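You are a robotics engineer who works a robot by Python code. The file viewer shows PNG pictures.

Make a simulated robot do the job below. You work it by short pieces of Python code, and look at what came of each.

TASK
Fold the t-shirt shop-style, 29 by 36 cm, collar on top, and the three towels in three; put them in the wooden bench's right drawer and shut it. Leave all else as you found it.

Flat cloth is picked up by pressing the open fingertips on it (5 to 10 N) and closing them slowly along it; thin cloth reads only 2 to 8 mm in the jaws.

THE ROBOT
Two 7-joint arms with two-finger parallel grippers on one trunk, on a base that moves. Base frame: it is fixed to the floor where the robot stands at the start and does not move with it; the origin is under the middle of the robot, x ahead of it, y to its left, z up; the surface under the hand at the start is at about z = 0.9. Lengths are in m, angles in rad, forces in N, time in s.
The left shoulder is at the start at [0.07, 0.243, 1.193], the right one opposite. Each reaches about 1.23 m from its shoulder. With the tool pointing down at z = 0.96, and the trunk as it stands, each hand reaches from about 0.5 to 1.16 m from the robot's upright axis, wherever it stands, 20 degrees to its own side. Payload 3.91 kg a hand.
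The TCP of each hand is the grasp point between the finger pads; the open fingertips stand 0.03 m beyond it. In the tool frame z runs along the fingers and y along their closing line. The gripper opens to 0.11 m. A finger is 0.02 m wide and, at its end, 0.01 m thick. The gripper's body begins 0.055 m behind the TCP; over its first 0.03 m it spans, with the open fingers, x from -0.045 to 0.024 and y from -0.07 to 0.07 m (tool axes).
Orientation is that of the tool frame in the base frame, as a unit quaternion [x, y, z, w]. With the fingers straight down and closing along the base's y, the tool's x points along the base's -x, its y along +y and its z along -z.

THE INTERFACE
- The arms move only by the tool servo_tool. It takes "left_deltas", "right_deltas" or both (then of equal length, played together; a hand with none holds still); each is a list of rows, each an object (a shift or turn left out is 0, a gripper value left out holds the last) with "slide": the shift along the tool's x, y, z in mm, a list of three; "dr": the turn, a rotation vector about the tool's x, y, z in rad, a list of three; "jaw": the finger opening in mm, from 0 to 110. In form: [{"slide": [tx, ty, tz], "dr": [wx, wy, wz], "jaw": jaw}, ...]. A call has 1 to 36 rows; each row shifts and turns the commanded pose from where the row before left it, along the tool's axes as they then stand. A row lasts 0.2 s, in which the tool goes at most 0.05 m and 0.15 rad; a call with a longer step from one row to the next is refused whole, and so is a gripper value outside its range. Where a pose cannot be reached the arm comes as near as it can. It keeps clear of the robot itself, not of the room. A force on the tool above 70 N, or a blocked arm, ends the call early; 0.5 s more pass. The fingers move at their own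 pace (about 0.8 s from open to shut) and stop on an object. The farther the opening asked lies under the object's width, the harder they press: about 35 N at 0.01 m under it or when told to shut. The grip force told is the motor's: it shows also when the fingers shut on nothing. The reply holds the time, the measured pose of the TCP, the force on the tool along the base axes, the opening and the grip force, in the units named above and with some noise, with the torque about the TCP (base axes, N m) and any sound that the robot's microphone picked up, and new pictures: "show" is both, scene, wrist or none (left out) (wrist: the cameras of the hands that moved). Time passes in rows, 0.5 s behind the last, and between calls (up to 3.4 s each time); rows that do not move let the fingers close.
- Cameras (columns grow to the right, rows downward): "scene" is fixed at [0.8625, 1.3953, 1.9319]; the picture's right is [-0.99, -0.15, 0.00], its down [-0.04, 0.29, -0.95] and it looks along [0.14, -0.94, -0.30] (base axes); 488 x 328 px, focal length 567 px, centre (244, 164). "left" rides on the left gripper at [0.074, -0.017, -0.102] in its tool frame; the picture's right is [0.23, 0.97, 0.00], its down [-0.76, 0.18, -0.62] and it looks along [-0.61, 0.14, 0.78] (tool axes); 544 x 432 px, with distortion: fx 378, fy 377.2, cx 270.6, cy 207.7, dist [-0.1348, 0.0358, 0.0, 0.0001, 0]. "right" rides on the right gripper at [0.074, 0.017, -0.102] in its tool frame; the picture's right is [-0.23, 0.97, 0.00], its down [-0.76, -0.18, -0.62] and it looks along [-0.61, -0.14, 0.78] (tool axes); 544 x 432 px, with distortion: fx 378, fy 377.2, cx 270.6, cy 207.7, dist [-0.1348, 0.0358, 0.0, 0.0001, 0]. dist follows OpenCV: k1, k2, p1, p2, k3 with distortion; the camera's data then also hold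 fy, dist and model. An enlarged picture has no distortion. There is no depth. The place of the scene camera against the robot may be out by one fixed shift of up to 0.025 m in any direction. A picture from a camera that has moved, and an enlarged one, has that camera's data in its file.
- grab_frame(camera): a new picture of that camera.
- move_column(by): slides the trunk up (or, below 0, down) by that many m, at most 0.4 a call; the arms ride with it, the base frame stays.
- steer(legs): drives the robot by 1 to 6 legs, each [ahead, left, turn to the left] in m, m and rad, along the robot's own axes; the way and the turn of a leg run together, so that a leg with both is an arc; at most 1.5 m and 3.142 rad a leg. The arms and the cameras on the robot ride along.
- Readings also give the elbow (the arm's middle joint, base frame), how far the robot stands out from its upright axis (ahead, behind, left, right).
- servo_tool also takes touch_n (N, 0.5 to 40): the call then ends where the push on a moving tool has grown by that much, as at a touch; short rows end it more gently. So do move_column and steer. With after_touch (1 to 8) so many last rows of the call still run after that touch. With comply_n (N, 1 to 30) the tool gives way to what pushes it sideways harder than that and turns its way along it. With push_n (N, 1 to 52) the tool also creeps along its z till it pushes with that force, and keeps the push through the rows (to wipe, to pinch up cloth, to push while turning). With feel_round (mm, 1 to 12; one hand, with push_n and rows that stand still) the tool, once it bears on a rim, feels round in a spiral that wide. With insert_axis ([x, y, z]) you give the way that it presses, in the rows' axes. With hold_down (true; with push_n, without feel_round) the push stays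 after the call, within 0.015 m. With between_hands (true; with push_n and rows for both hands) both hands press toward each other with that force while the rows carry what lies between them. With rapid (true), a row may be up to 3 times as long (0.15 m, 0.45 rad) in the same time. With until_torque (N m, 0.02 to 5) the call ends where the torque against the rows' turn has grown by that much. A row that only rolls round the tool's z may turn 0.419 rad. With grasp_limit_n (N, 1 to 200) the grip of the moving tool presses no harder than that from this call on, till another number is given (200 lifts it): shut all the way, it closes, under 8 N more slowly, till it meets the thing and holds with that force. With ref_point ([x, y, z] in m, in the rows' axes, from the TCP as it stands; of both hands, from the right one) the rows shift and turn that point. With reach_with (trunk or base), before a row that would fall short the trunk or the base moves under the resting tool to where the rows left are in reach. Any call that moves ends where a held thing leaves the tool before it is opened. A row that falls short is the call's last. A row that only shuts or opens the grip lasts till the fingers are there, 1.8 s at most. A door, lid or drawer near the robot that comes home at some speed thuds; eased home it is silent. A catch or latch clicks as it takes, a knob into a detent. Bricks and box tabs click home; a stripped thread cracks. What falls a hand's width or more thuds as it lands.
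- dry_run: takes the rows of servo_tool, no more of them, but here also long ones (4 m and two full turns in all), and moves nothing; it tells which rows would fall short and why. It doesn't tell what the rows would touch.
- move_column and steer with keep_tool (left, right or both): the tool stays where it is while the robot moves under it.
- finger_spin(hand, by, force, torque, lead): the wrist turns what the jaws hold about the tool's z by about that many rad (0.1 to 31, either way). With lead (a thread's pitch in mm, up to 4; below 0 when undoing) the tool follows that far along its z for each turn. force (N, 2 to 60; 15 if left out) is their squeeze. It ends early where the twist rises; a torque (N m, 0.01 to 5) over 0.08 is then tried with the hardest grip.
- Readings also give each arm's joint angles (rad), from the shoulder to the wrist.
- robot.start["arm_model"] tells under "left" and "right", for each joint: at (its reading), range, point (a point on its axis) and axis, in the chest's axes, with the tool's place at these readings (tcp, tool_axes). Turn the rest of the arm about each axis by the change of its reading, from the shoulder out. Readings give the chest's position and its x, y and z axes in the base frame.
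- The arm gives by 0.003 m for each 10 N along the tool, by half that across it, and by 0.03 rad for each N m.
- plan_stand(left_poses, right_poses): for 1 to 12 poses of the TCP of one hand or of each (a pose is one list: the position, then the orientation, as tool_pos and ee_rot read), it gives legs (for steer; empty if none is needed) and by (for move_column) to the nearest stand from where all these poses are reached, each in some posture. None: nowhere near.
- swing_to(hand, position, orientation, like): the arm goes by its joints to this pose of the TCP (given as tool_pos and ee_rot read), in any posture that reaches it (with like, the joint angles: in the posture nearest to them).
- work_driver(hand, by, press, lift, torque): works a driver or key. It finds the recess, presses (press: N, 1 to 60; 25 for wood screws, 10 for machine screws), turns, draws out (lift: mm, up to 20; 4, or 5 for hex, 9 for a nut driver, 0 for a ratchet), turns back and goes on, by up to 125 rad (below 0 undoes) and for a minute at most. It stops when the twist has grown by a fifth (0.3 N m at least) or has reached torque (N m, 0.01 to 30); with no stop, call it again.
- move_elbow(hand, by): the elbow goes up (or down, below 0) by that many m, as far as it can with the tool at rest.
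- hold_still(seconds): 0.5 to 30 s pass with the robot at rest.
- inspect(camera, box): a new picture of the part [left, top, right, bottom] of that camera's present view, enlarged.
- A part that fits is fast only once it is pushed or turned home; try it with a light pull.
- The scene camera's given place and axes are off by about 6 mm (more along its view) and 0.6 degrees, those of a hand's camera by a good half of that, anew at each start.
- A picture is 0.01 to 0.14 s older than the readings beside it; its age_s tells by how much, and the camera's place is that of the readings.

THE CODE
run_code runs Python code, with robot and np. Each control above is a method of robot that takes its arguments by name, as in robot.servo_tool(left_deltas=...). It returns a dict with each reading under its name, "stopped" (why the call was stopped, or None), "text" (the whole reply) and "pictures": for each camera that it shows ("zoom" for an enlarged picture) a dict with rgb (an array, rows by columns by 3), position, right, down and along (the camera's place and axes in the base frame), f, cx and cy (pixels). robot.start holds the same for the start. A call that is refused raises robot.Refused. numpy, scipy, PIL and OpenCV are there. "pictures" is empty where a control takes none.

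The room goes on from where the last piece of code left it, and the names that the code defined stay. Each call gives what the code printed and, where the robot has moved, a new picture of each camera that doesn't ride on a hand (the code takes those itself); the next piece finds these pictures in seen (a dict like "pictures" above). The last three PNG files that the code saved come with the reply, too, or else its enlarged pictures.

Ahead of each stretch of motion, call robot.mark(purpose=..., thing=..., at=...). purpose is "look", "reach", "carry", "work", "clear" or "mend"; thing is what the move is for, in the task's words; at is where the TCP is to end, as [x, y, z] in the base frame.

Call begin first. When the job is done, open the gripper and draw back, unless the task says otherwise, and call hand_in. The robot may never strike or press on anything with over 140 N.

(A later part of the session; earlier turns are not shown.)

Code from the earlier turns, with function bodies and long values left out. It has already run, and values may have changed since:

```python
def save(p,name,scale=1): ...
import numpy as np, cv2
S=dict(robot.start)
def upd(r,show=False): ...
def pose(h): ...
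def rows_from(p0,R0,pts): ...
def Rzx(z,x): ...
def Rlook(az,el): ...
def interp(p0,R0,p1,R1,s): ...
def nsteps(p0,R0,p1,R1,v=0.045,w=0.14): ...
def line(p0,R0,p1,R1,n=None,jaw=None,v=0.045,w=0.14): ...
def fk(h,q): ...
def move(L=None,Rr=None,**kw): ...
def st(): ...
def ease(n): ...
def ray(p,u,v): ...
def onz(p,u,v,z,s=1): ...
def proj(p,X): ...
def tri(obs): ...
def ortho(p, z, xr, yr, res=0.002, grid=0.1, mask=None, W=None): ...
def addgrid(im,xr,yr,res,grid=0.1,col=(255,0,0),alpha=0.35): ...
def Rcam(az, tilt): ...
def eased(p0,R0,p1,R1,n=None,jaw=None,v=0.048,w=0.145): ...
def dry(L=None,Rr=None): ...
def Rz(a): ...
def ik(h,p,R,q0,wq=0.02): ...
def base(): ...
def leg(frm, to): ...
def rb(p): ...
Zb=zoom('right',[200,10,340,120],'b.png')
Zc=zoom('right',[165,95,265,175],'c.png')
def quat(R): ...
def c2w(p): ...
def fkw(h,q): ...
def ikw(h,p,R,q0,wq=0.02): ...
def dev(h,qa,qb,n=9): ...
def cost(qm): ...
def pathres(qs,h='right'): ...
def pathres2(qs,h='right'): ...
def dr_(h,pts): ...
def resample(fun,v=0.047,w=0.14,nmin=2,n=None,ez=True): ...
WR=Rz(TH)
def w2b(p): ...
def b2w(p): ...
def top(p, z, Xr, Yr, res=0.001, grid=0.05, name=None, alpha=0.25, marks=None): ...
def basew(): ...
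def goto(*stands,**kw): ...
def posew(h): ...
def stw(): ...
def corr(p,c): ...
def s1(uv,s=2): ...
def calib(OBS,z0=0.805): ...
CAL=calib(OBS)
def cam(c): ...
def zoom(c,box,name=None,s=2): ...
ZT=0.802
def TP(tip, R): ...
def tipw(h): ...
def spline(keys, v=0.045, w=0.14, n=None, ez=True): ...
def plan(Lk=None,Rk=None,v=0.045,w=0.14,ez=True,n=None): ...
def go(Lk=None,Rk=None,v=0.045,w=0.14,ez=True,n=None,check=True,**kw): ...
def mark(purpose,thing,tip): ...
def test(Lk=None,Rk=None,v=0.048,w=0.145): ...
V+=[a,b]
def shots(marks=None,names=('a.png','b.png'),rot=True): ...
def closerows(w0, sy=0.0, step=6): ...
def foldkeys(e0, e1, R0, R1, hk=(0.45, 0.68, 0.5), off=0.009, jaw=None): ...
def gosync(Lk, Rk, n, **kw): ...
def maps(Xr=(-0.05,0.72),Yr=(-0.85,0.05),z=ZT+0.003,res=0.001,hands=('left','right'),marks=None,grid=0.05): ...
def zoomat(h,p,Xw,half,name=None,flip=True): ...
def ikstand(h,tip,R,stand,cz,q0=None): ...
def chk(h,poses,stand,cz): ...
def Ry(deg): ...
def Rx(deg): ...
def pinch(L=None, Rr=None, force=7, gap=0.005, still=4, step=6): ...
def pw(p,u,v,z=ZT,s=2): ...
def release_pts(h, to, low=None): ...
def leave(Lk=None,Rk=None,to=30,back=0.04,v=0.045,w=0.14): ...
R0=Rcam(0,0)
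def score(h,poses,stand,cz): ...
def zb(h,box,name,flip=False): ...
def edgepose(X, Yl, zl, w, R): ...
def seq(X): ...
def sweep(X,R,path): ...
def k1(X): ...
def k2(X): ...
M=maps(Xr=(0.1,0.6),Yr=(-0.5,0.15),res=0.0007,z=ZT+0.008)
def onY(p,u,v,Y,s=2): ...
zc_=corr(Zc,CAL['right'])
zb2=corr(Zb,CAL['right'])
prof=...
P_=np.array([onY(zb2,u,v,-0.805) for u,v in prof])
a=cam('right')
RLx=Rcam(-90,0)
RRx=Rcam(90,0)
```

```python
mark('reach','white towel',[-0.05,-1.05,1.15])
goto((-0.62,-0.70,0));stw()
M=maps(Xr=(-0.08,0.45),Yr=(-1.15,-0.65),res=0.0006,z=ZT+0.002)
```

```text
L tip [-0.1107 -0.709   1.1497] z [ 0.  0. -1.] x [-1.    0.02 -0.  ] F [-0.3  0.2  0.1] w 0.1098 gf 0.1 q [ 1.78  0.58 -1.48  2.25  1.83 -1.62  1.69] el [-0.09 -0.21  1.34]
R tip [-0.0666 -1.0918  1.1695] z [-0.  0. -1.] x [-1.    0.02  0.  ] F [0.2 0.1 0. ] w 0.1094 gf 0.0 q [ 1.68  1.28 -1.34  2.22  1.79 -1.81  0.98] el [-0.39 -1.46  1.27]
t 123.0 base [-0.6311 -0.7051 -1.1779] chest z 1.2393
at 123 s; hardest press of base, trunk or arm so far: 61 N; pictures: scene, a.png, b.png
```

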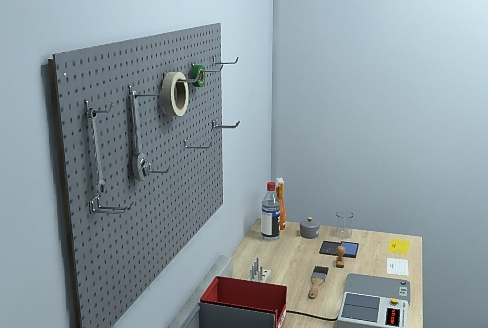

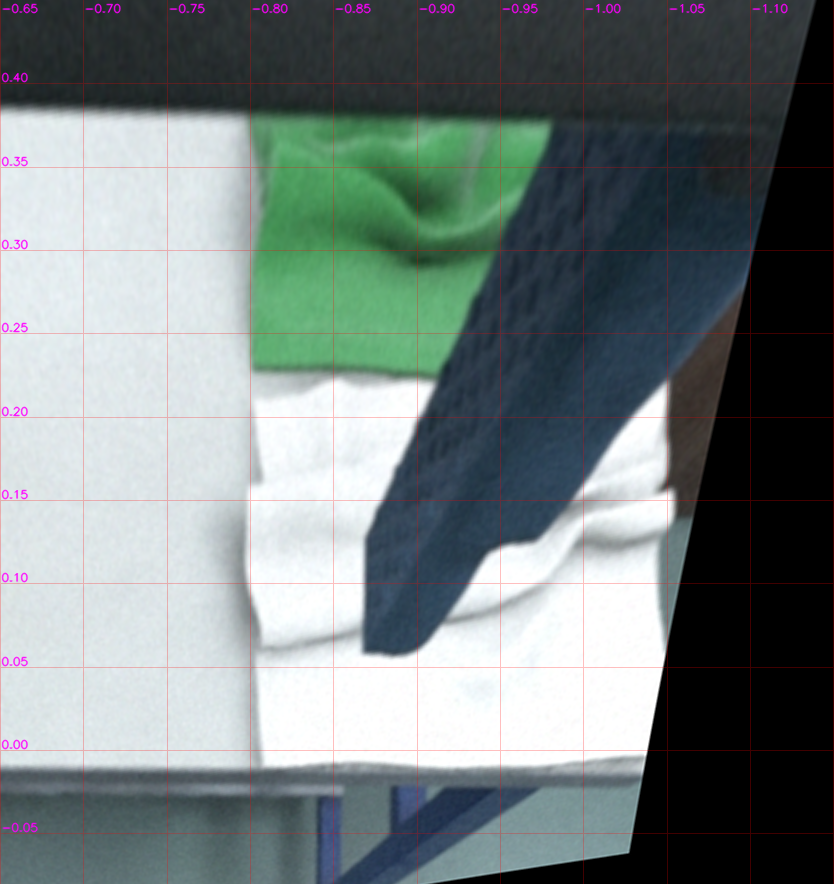

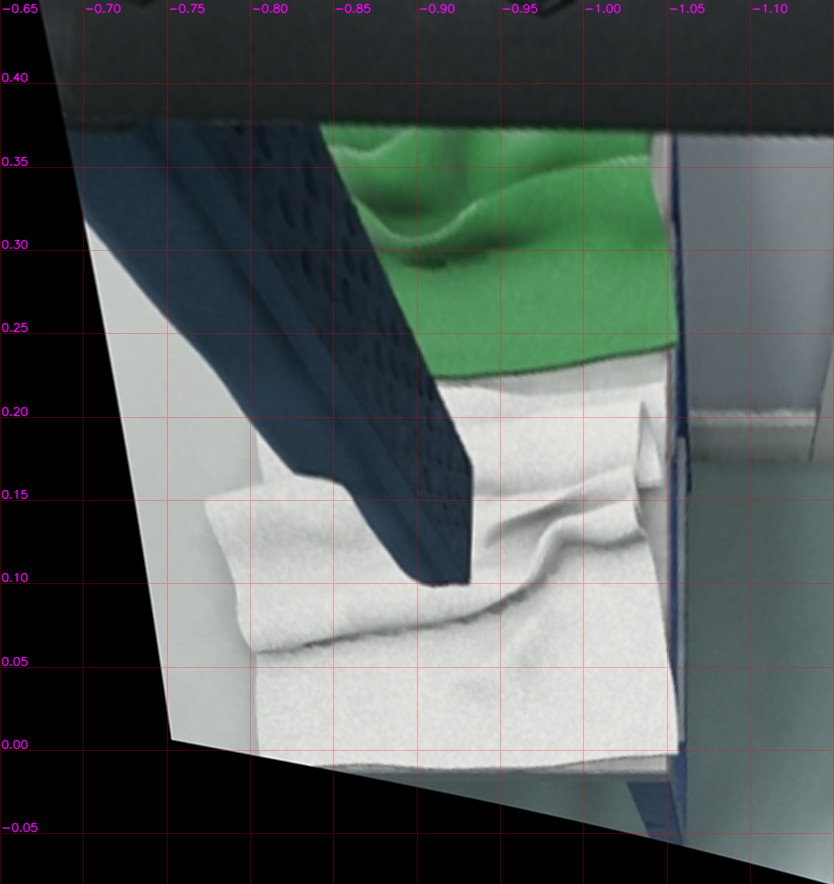

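```python
gL=np.array([0.022,-0.837,ZT+0.002]);gR=np.array([0.026,-1.026,ZT+0.002])
mark('reach','white towel',gL)
gosync([(gL+[-0.03,0.03,0.13],Rcam(-65,0),42),(gL+[0,0,0.02],RLx,42)],[(gR+[-0.03,-0.02,0.13],Rcam(65,0),42),(gR+[0,0,0.02],RRx,42)],12)
pinch((gL,RLx,42,0.6),(gR,RRx,42,-0.6),force=7);stw();H=shots()
```

```text
contact {'left': (array([ 0.0224, -0.8372,  0.8038]), [0.3, 0.1, 5.6]), 'right': (array([ 0.0263, -1.0262,  0.8048]), [-0.3, -1.1, 5.9])}
L tip [ 0.0338 -0.8376  0.8036] z [ 0.   -0.01 -1.  ] x [ 0.01  1.   -0.01] F [-1.4  0.1  6.8] w 0.005 gf 8.6 q [ 1.4   0.3  -1.78  1.76  1.35 -1.34 -0.05] el [-0.04 -0.35  1.14]
R tip [ 0.038  -1.0267  0.8046] z [ 0.01 -0.01 -1.  ] x [ 0.   -1.    0.01] F [-1.7  0.5  8.4] w 0.0043 gf 35.0 q [ 1.27  1.03 -1.62  1.98  1.29 -1.35 -0.61] el [-0.28 -1.4   1.15]
t 130.4 base [-0.6309 -0.7047 -1.1779] chest z 1.2396
at 130 s; hardest press of base, trunk or arm so far: 61 N; pictures: scene, a.png, b.png
```

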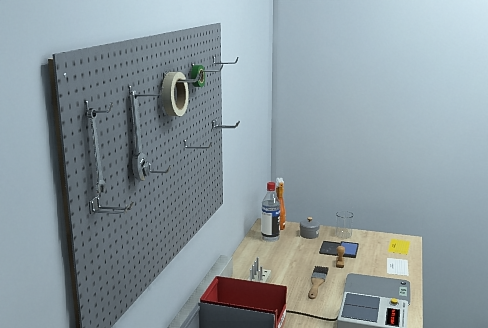

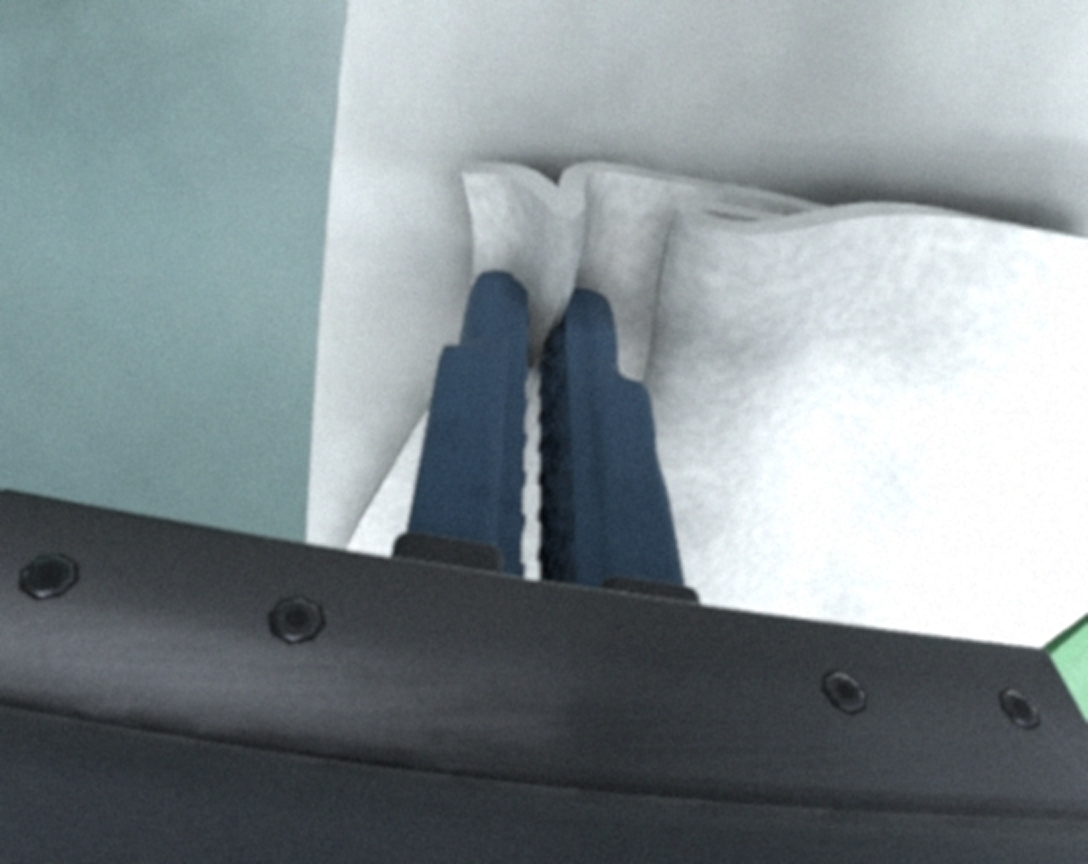

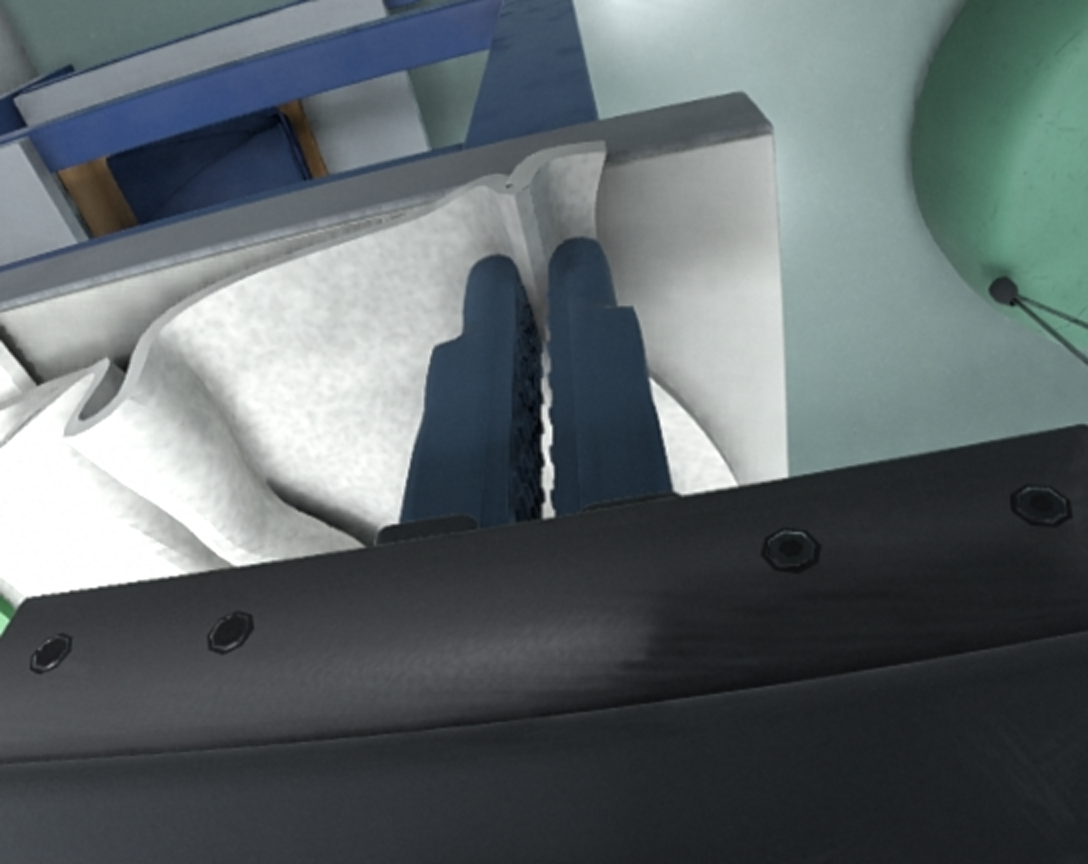

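```python
def both(keys,yc,hs,n,**kw):
    # keys: (X,z,tilt[,yc]) for two hands side by side, half spacing hs
    Lk=[([k[0],(k[3] if len(k)>3 else yc)+hs,k[1]],Ry(k[2])@RLx) for k in keys]
    Rk=[([k[0],(k[3] if len(k)>3 else yc)-hs,k[1]],Ry(k[2])@RRx) for k in keys]
    return gosync(Lk,Rk,n,**kw)
C1=-0.485;C2=-0.775
mark('carry','white towel: spread it out',[0.31,C1,1.27])
both([(0.035,0.86,0,-0.932),(0.07,1.08,-5,-0.93),(0.11,1.26,-10,-0.88),(0.2,1.28,-15,-0.66),(0.30,1.28,-20,C1)],C1,0.095,30);stw()
H=shots()
```

```text
L tip [ 0.2968 -0.3906  1.2778] z [ 0.34  0.   -0.94] x [-0.  1.  0.] F [0.2 0.2 0. ] w 0.005 gf 7.4 q [ 1.84  0.83 -1.49  1.52  1.5  -1.59 -0.86] el [-0.17 -0.1   1.35]
R tip [ 0.303 -0.583  1.277] z [ 0.34 -0.   -0.94] x [-0.01 -1.   -0.  ] F [0.4 0.4 0. ] w 0.004 gf 35.1 q [ 1.8   0.15 -1.43  1.23  1.42 -1.64 -0.52] el [-0.04 -1.    1.37]
t 137.5 base [-0.6309 -0.7047 -1.0633] chest z 1.2393
at 138 s; hardest press of base, trunk or arm so far: 61 N; pictures: scene, a.png, b.png
```

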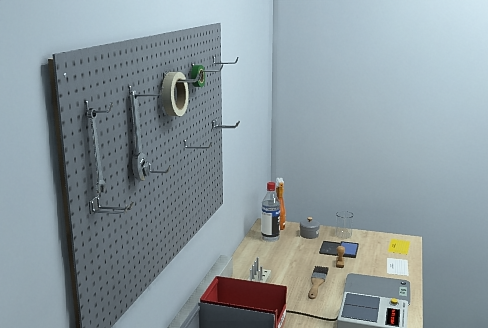

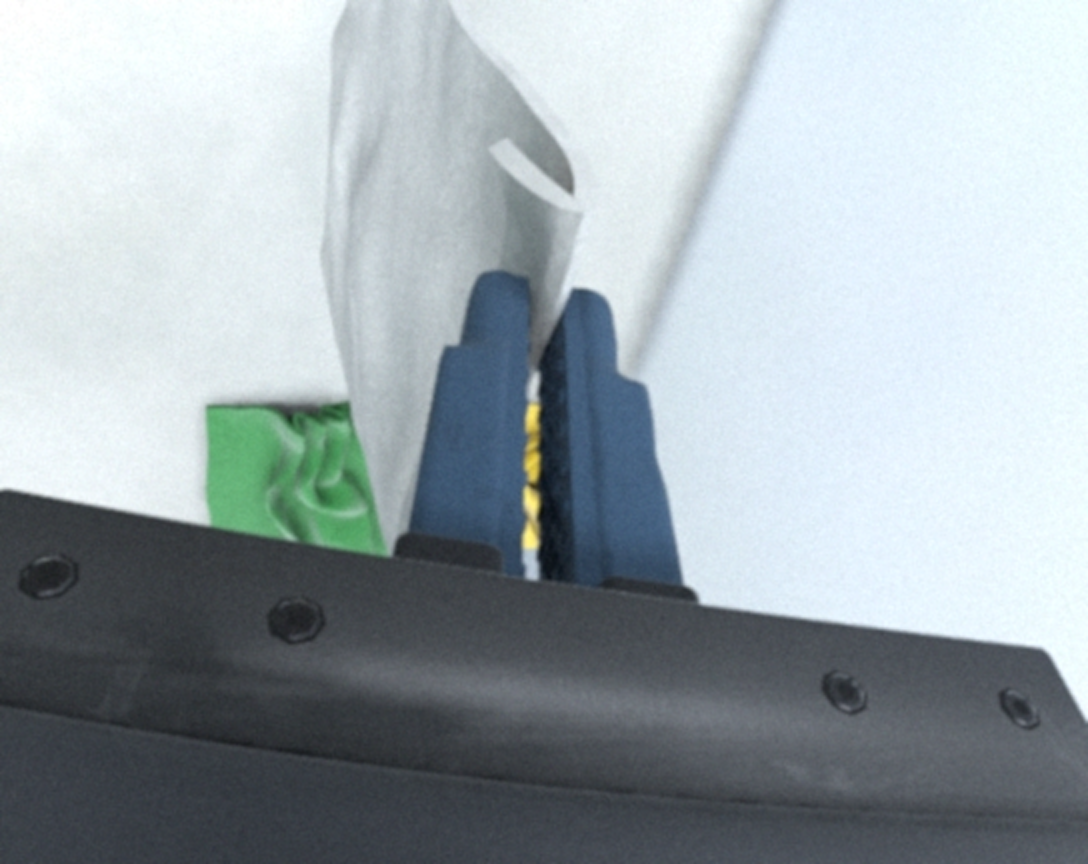

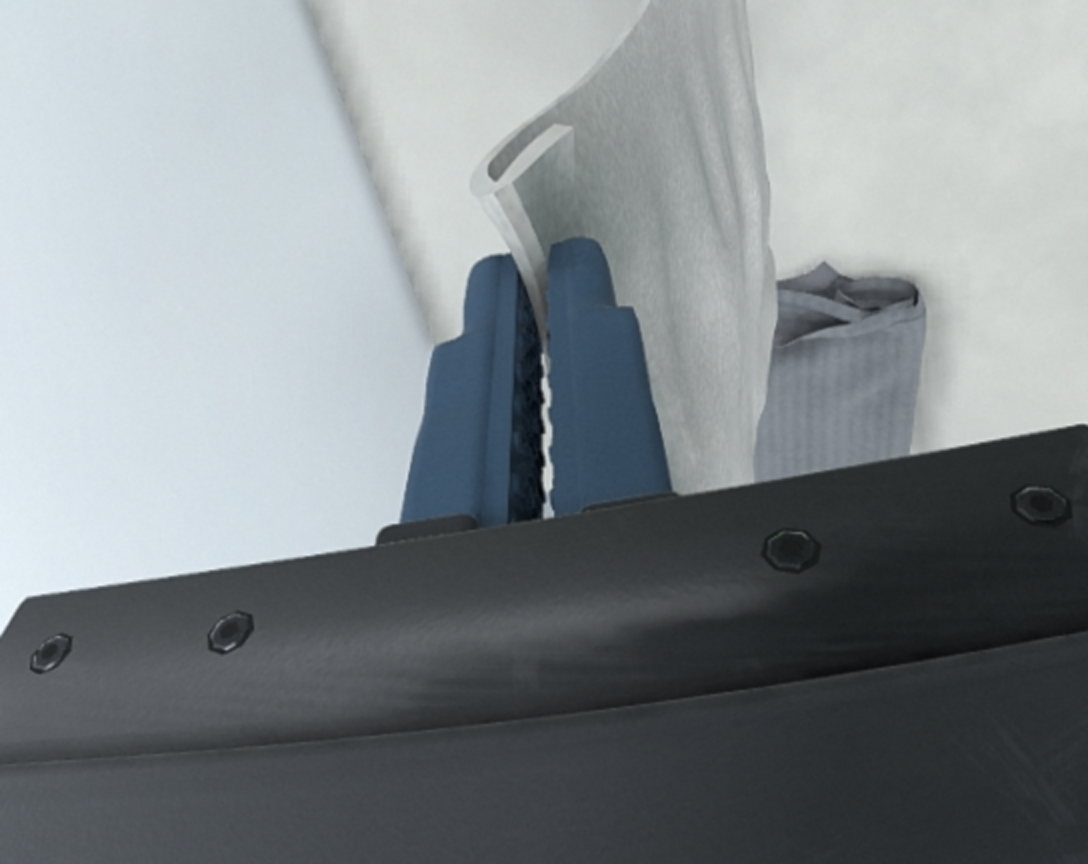

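```python
za=zb('left',[130,40,260,170],'a.png');zc=zb('right',[310,40,440,170],'b.png')
for z in(0.82,0.86,0.90,0.94):
    print(z,proj(za,w2b([0.30,-0.61,z]))*2,proj(zc,w2b([0.30,-0.36,z]))*2)
```

```text
0.82 [241.0176 522.9673] [666.7871 511.0706]
0.86 [258.4117 602.2378] [651.9042 589.3807]
0.9 [277.5613 689.5091] [635.5126 675.629 ]
0.94 [298.7464 786.0569] [617.3707 771.087 ]
at 139 s; hardest press of base, trunk or arm so far: 61 N; pictures: a.png, b.png
```

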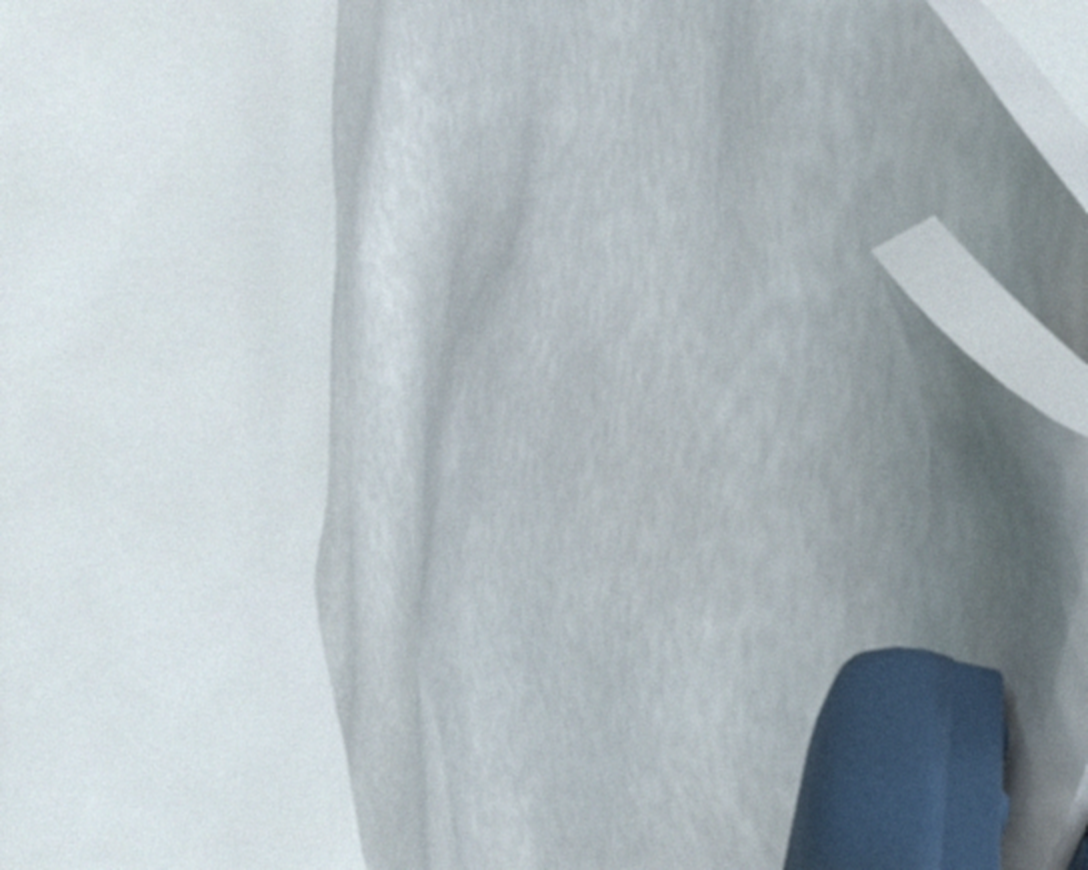

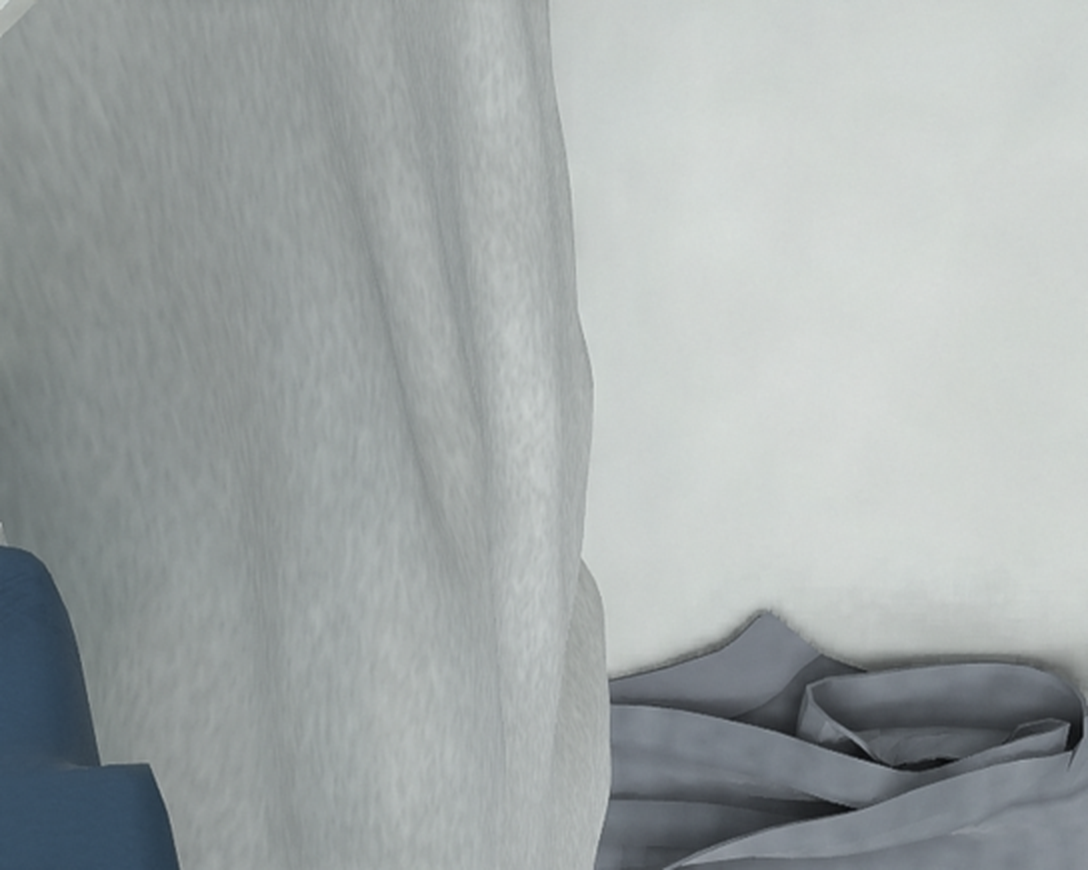

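```python
both([(0.40,1.25,-15),(0.365,1.17,-20),(0.21,1.02,-28),(0.06,0.89,-35),(-0.01,0.855,-38)],C1,0.095,24);stw()
H=shots()
```

```text
L tip [-0.0085 -0.39    0.8553] z [ 0.61 -0.   -0.79] x [-0.  1. -0.] F [ 0.  -0.1 -0.3] w 0.005 gf 7.7 q [ 1.25  1.27 -1.74  2.38  0.47 -1.14 -0.15] el [-0.36  0.04  1.17]
R tip [-0.0096 -0.5804  0.8535] z [ 0.62 -0.   -0.79] x [ 0. -1.  0.] F [0.5 0.4 0.1] w 0.004 gf 34.7 q [ 1.4   0.26 -1.86  2.09  0.62 -1.6   0.35] el [-0.04 -1.06  1.14]
t 144.5 base [-0.6309 -0.7047 -1.1779] chest z 1.2392
at 145 s; hardest press of base, trunk or arm so far: 61 N; pictures: scene, a.png, b.png
```

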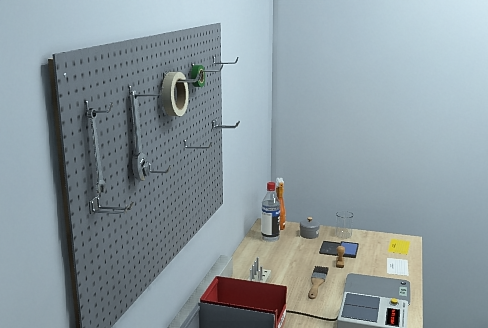

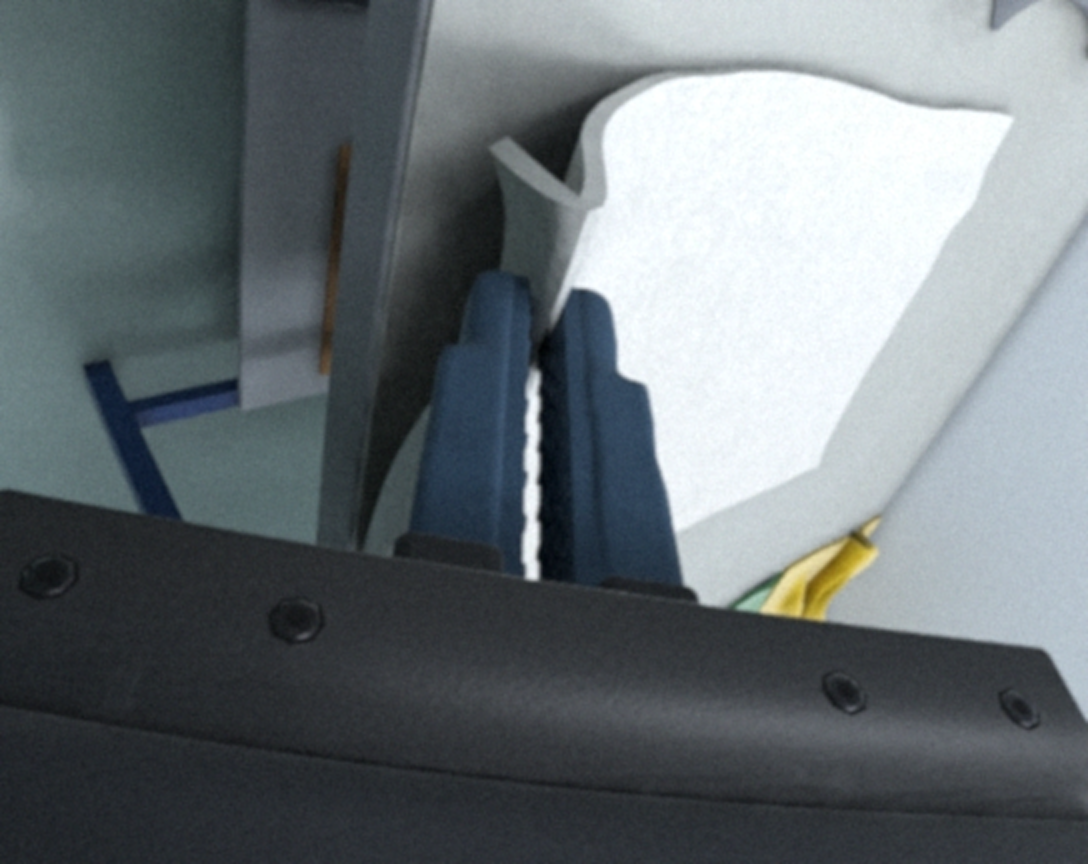

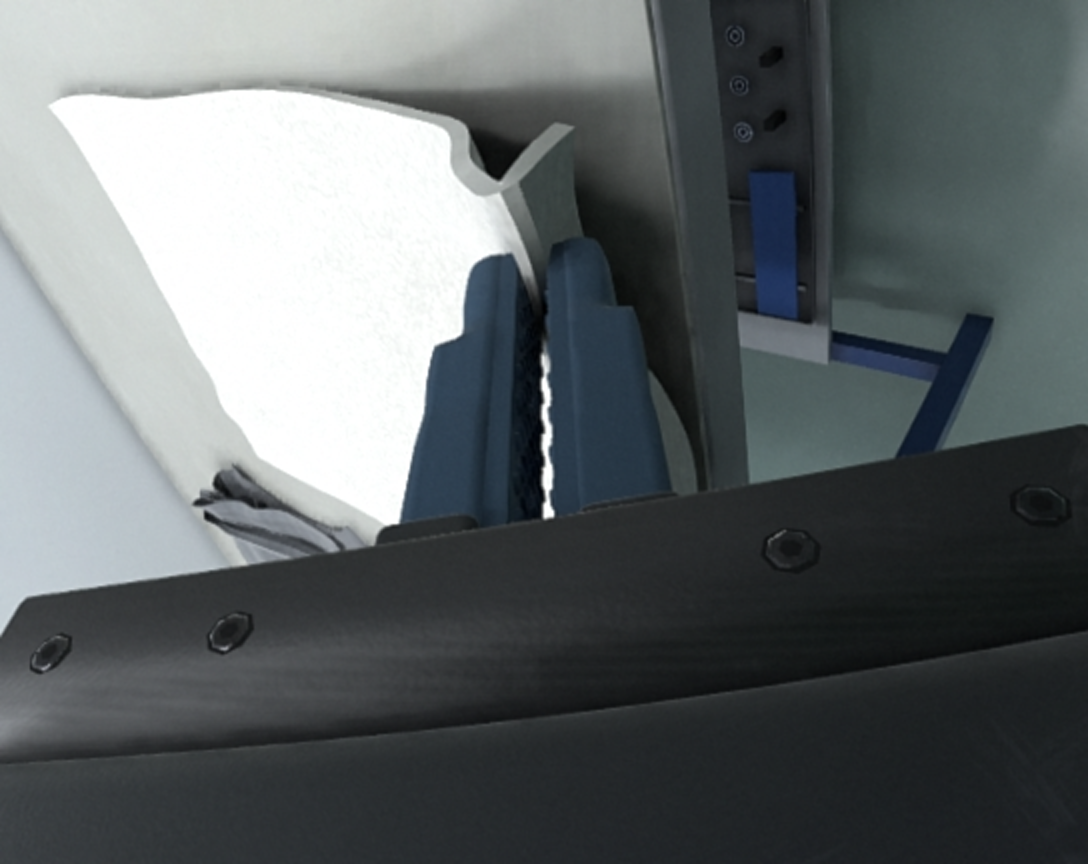

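```python
def triw(obs):
    X,e=tri(obs);return b2w(X).round(4),e
print('far-left',triw([(H['left'],1012,116,2),(H['right'],257,458,2)]),pw(H['left'],1012,116,0.804))
print('far-right',triw([(H['right'],49,105,2),(H['left'],821,464,2)]),pw(H['right'],49,105,0.804))
profL=[(497,143),(535,178),(580,202),(592,170),(592,130),(620,95),(670,75),(760,70),(830,80),(900,102),(960,110),(1012,116)]
P_=np.array([onY(H['left'],u,v,-0.36) for u,v in profL]);print(P_,np.linalg.norm(np.diff(P_,axis=0),axis=1).sum())
profR=[(565,124),(525,160),(495,186),(465,175),(458,130),(420,112),(340,96),(260,88),(160,98),(80,95),(49,105)]
P_=np.array([onY(H['right'],u,v,-0.611) for u,v in profR]);print(P_,np.linalg.norm(np.diff(P_,axis=0),axis=1).sum())
```

```text
far-left (array([ 0.3471, -0.3608,  0.8068]), [0.0035, 0.0035]) [ 0.3443 -0.3606  0.804 ]
far-right (array([ 0.3536, -0.613 ,  0.8094]), [0.0016, 0.0016]) [ 0.3768 -0.611   0.804 ]
[[-0.0168 -0.36    0.8403]
 [-0.0192 -0.36    0.8552]
 [-0.017  -0.36    0.8647]
 [-0.0044 -0.36    0.8534]
 [ 0.0118 -0.36    0.8348]
 [ 0.041  -0.36    0.8125]
 [ 0.0804 -0.36    0.793 ]
 [ 0.1458 -0.36    0.7782]
 [ 0.1902 -0.36    0.7815]
 [ 0.2156 -0.36    0.8015]
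 [ 0.2719 -0.36    0.8045]
 [ 0.3386 -0.36    0.8058]] 0.4141899728176589
[[-0.0123 -0.611   0.8417]
 [-0.0157 -0.611   0.858 ]
 [-0.0175 -0.611   0.8681]
 [-0.0079 -0.611   0.865 ]
 [ 0.0121 -0.611   0.8456]
 [ 0.0341 -0.611   0.8354]
 [ 0.081  -0.611   0.8221]
 [ 0.1425 -0.611   0.8094]
 [ 0.2182 -0.611   0.811 ]
 [ 0.3578 -0.611   0.7922]
 [ 0.3767 -0.611   0.804 ]] 0.43947926572351687
at 145 s; hardest press of base, trunk or arm so far: 61 N; pictures: none, as the robot has not moved
```

```python
mark('work','white towel: first fold',[0.034,C1,0.826])
both([(-0.065,0.856,-20),(-0.116,0.858,0),(-0.085,0.876,14),(-0.04,0.878,26),(0.005,0.852,36),(0.034,0.827,40)],C1,0.095,20);stw()
H=shots()
```

```text
L tip [ 0.0346 -0.3904  0.8268] z [-0.64 -0.01 -0.77] x [-0.    1.   -0.01] F [-0.3 -0.   0.5] w 0.005 gf 7.7 q [ 1.37  0.89 -1.74  1.65  1.9  -1.75 -0.79] el [-0.19 -0.07  1.16]
R tip [ 0.0348 -0.5799  0.8272] z [-0.64 -0.   -0.77] x [ 0. -1.  0.] F [0.2 0.3 0. ] w 0.004 gf 35.3 q [ 1.22  0.19 -1.51  1.38  1.87 -1.76 -0.37] el [-0.06 -1.03  1.06]
t 148.9 base [-0.6309 -0.7047 -1.1779] chest z 1.239
at 149 s; hardest press of base, trunk or arm so far: 61 N; pictures: scene, a.png, b.png
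```

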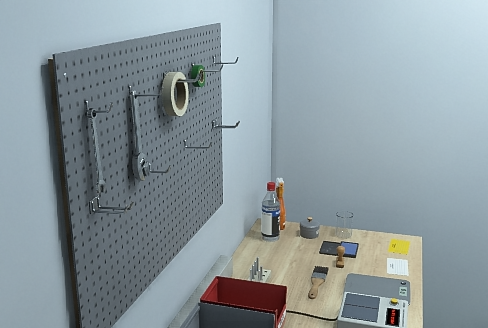

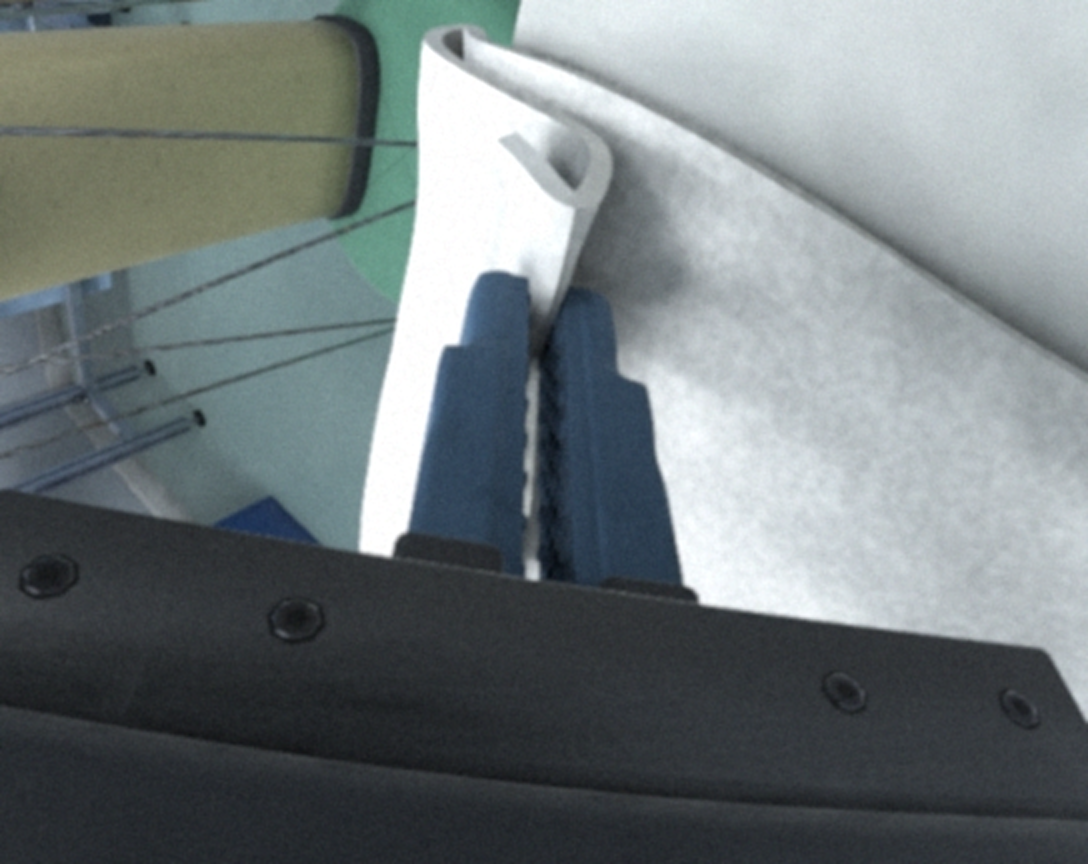

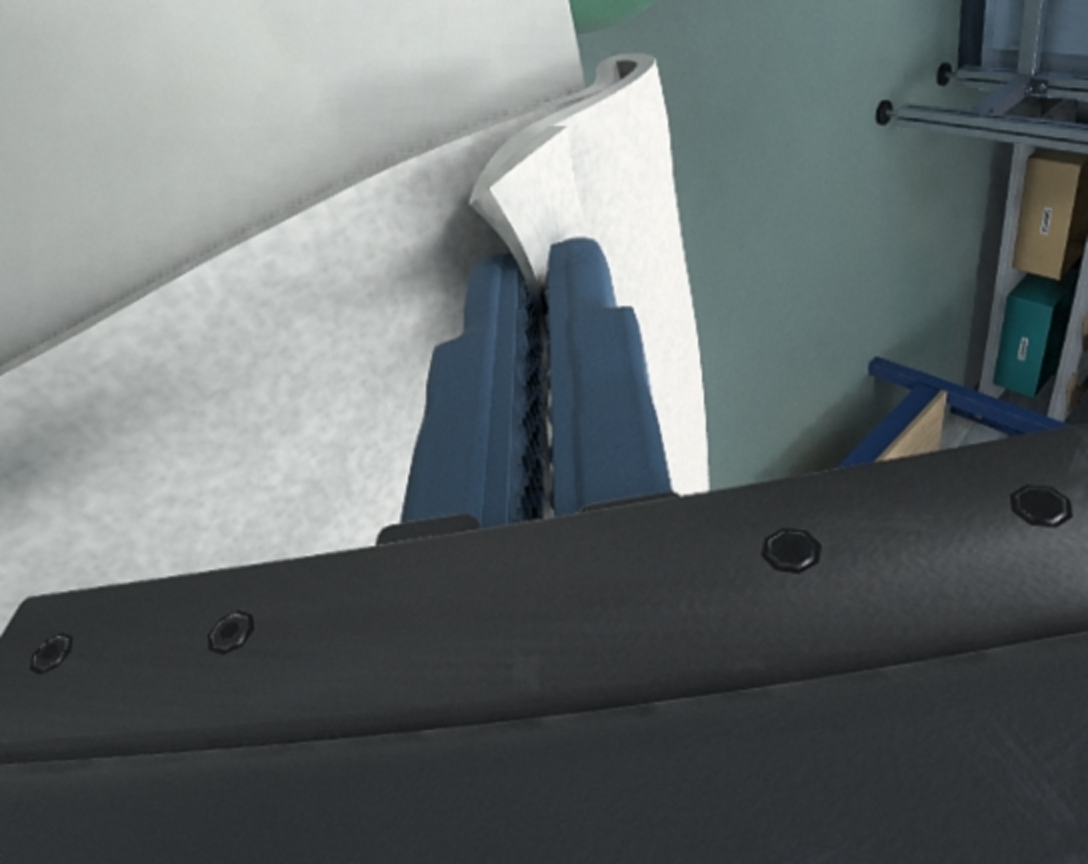

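```python
print([onY(H['left'],*uv,-0.36).round(3) for uv in[(422,42),(470,28),(610,165),(505,138)]],[onY(H['right'],*uv,-0.611).round(3) for uv in[(655,60),(600,65),(472,200),(562,126)]])
mark('clear','white towel',[0.16,C1+0.095,0.95])
leave([([0.15,C1+0.095,0.96],RLx,42)],[([0.15,C1-0.095,0.96],RRx,42)],to=30,back=0.04);stw()
M=maps(Xr=(-0.1,0.4),Yr=(-0.7,-0.25),res=0.0006,z=ZT+0.003,grid=0.025)
save(M['right'],'c.png',2)
```

```text
[array([-0.039, -0.36 ,  0.798]), array([-0.05, -0.36,  0.77]), array([ 0.032, -0.36 ,  0.816]), array([ 0.016, -0.36 ,  0.828])] [array([-0.012, -0.611,  0.82 ]), array([-0.007, -0.611,  0.808]), array([ 0.053, -0.611,  0.841]), array([ 0.024, -0.611,  0.831])]
L tip [ 0.1496 -0.3907  0.96  ] z [-0.    0.01 -1.  ] x [0.   1.   0.01] F [ 0.1 -0.1  0.4] w 0.0421 gf 0.0 q [ 1.54  0.98 -1.63  1.82  1.52 -1.5  -0.71] el [-0.22 -0.04  1.23]
R tip [ 0.15   -0.5801  0.9594] z [-0.  0. -1.] x [-0. -1. -0.] F [ 0.3  0.3 -0.2] w 0.0421 gf 0.1 q [ 1.45  0.24 -1.52  1.56  1.45 -1.58 -0.28] el [-0.04 -1.05  1.18]
t 152.3 base [-0.6309 -0.7047 -1.1779] chest z 1.2428
at 152 s; hardest press of base, trunk or arm so far: 61 N; pictures: scene, a.png, b.png, c.png
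```

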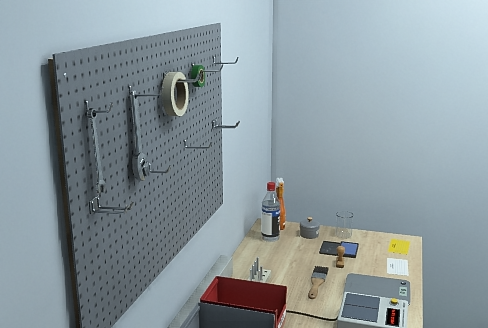

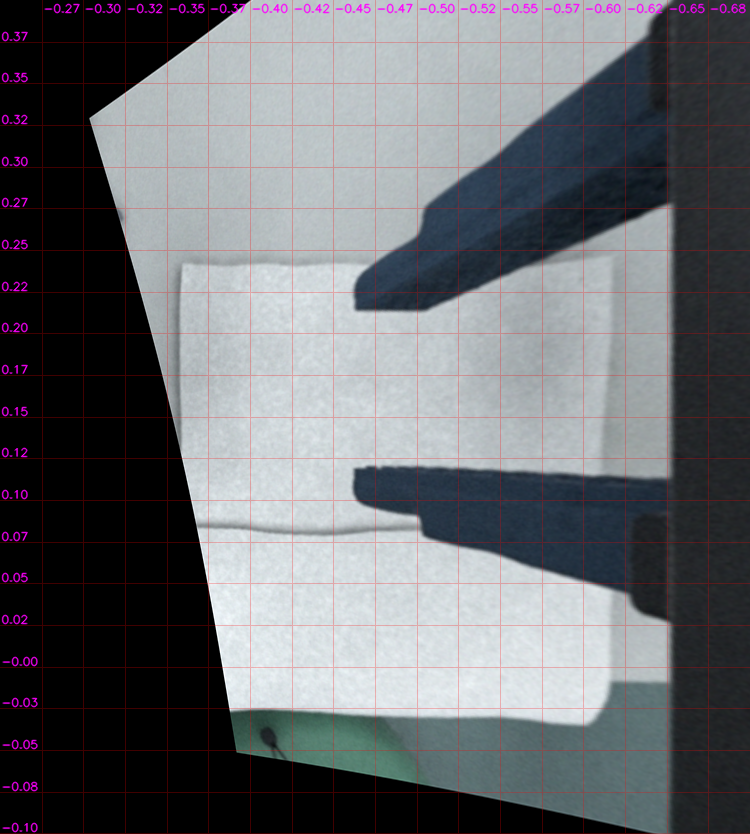

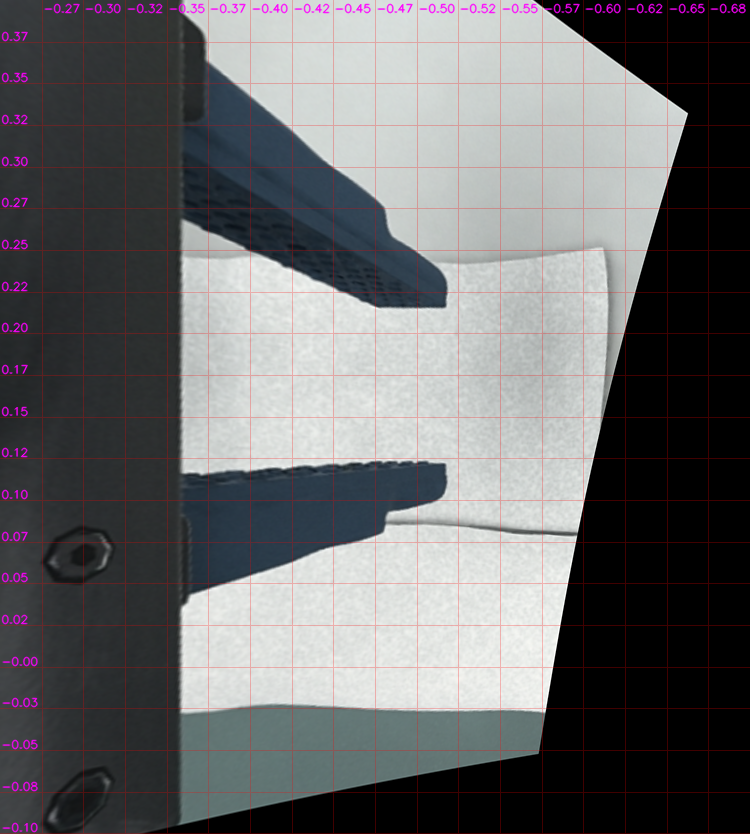

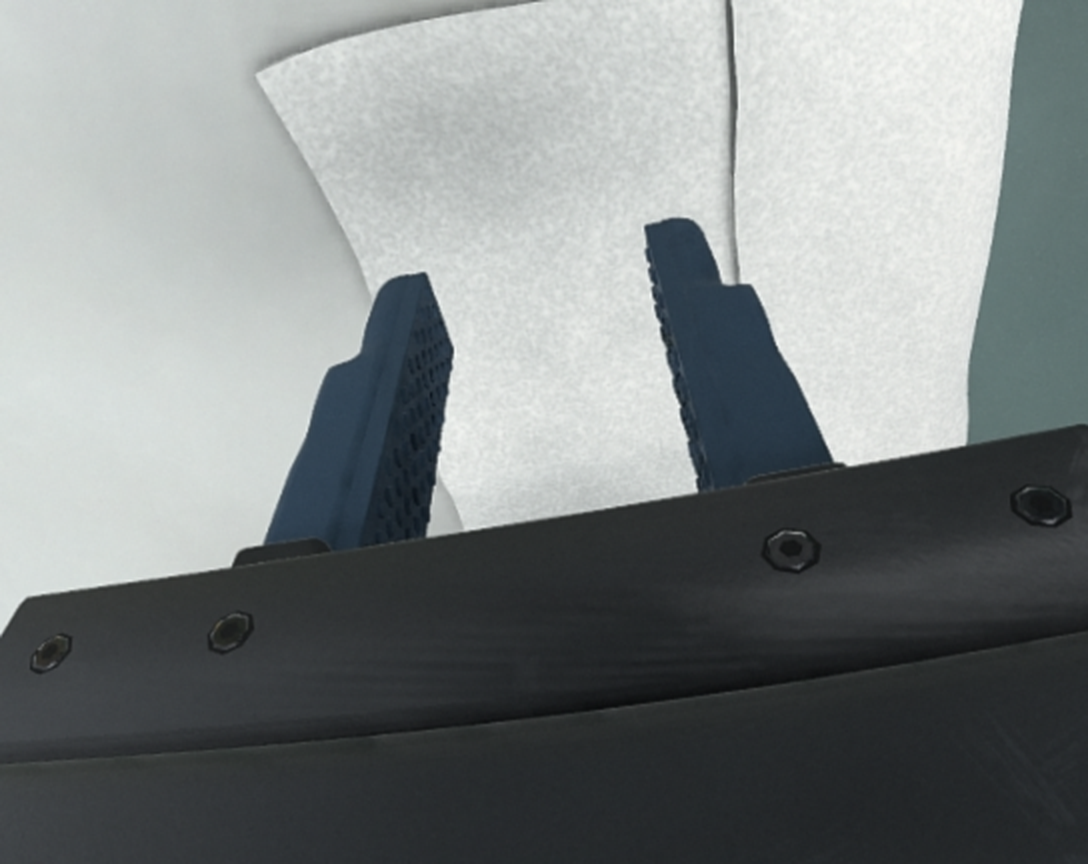

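```python
gL=np.array([0.215,-0.388,ZT+0.002]);gR=np.array([0.221,-0.584,ZT+0.002])
mark('reach','white towel: far end',gL)
gosync([(gL+[-0.015,0,0.06],RLx,40),(gL+[0,0,0.018],RLx,40)],[(gR+[-0.015,0,0.06],RRx,40),(gR+[0,0,0.018],RRx,40)],6)
pinch((gL,RLx,40,-0.7),(gR,RRx,40,0.7),force=7);stw()
print(S['left_grip_width'],S['right_grip_width'])
if min(S['left_grip_width'],S['right_grip_width'])>0.002:
    pl,Rl=tipw('left');pr,Rr=tipw('right')
    Lk=foldkeys(pl,[0.012,-0.389,0.829],Rl,Ry(-42)@RLx,hk=(0.52,0.76,0.6),off=0)
    Rk=foldkeys(pr,[0.010,-0.585,0.829],Rr,Ry(-42)@RRx,hk=(0.52,0.76,0.6),off=0)
    mark('work','white towel: second fold',Lk[-1][0])
    gosync(Lk,Rk,15);stw()
H=shots()
```

```text
contact {'left': (array([ 0.2152, -0.3878,  0.8036]), [-0.3, -0.6, 6.5]), 'right': (array([ 0.2208, -0.5836,  0.8048]), [0.7, 0.7, 6.4])}
L tip [ 0.2037 -0.3884  0.8035] z [ 0.  0. -1.] x [-0.  1.  0.] F [ 2.1 -0.8  6.6] w 0.0043 gf 35.0 q [ 1.38  0.87 -1.69  1.6   1.42 -1.31 -0.8 ] el [-0.18 -0.08  1.16]
R tip [ 0.209  -0.5836  0.8049] z [ 0. -0. -1.] x [-0. -1.  0.] F [ 1.4 -0.6  7.4] w 0.0043 gf 35.2 q [ 1.33  0.18 -1.6   1.31  1.34 -1.44 -0.43] el [-0.04 -1.02  1.11]
t 159.0 base [-0.6309 -0.7047 -1.1779] chest z 1.2382
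0.0043 0.0043
L tip [ 0.011  -0.3884  0.8278] z [ 0.66 -0.01 -0.75] x [ 0.  1. -0.] F [-0.  -0.6  0. ] w 0.004 gf 34.9 q [ 1.19  1.24 -1.74  2.32  0.34 -1.09 -0.1 ] el [-0.36  0.03  1.16]
R tip [ 0.0092 -0.5853  0.8265] z [ 0.66 -0.   -0.75] x [ 0. -1.  0.] F [0.5 1.3 0.2] w 0.004 gf 34.8 q [ 1.33  0.27 -1.86  2.05  0.49 -1.6   0.32] el [-0.05 -1.07  1.1 ]
t 162.5 base [-0.6309 -0.7047 -1.1779] chest z 1.2396
at 162 s; hardest press of base, trunk or arm so far: 61 N; pictures: scene, a.png, b.png
```

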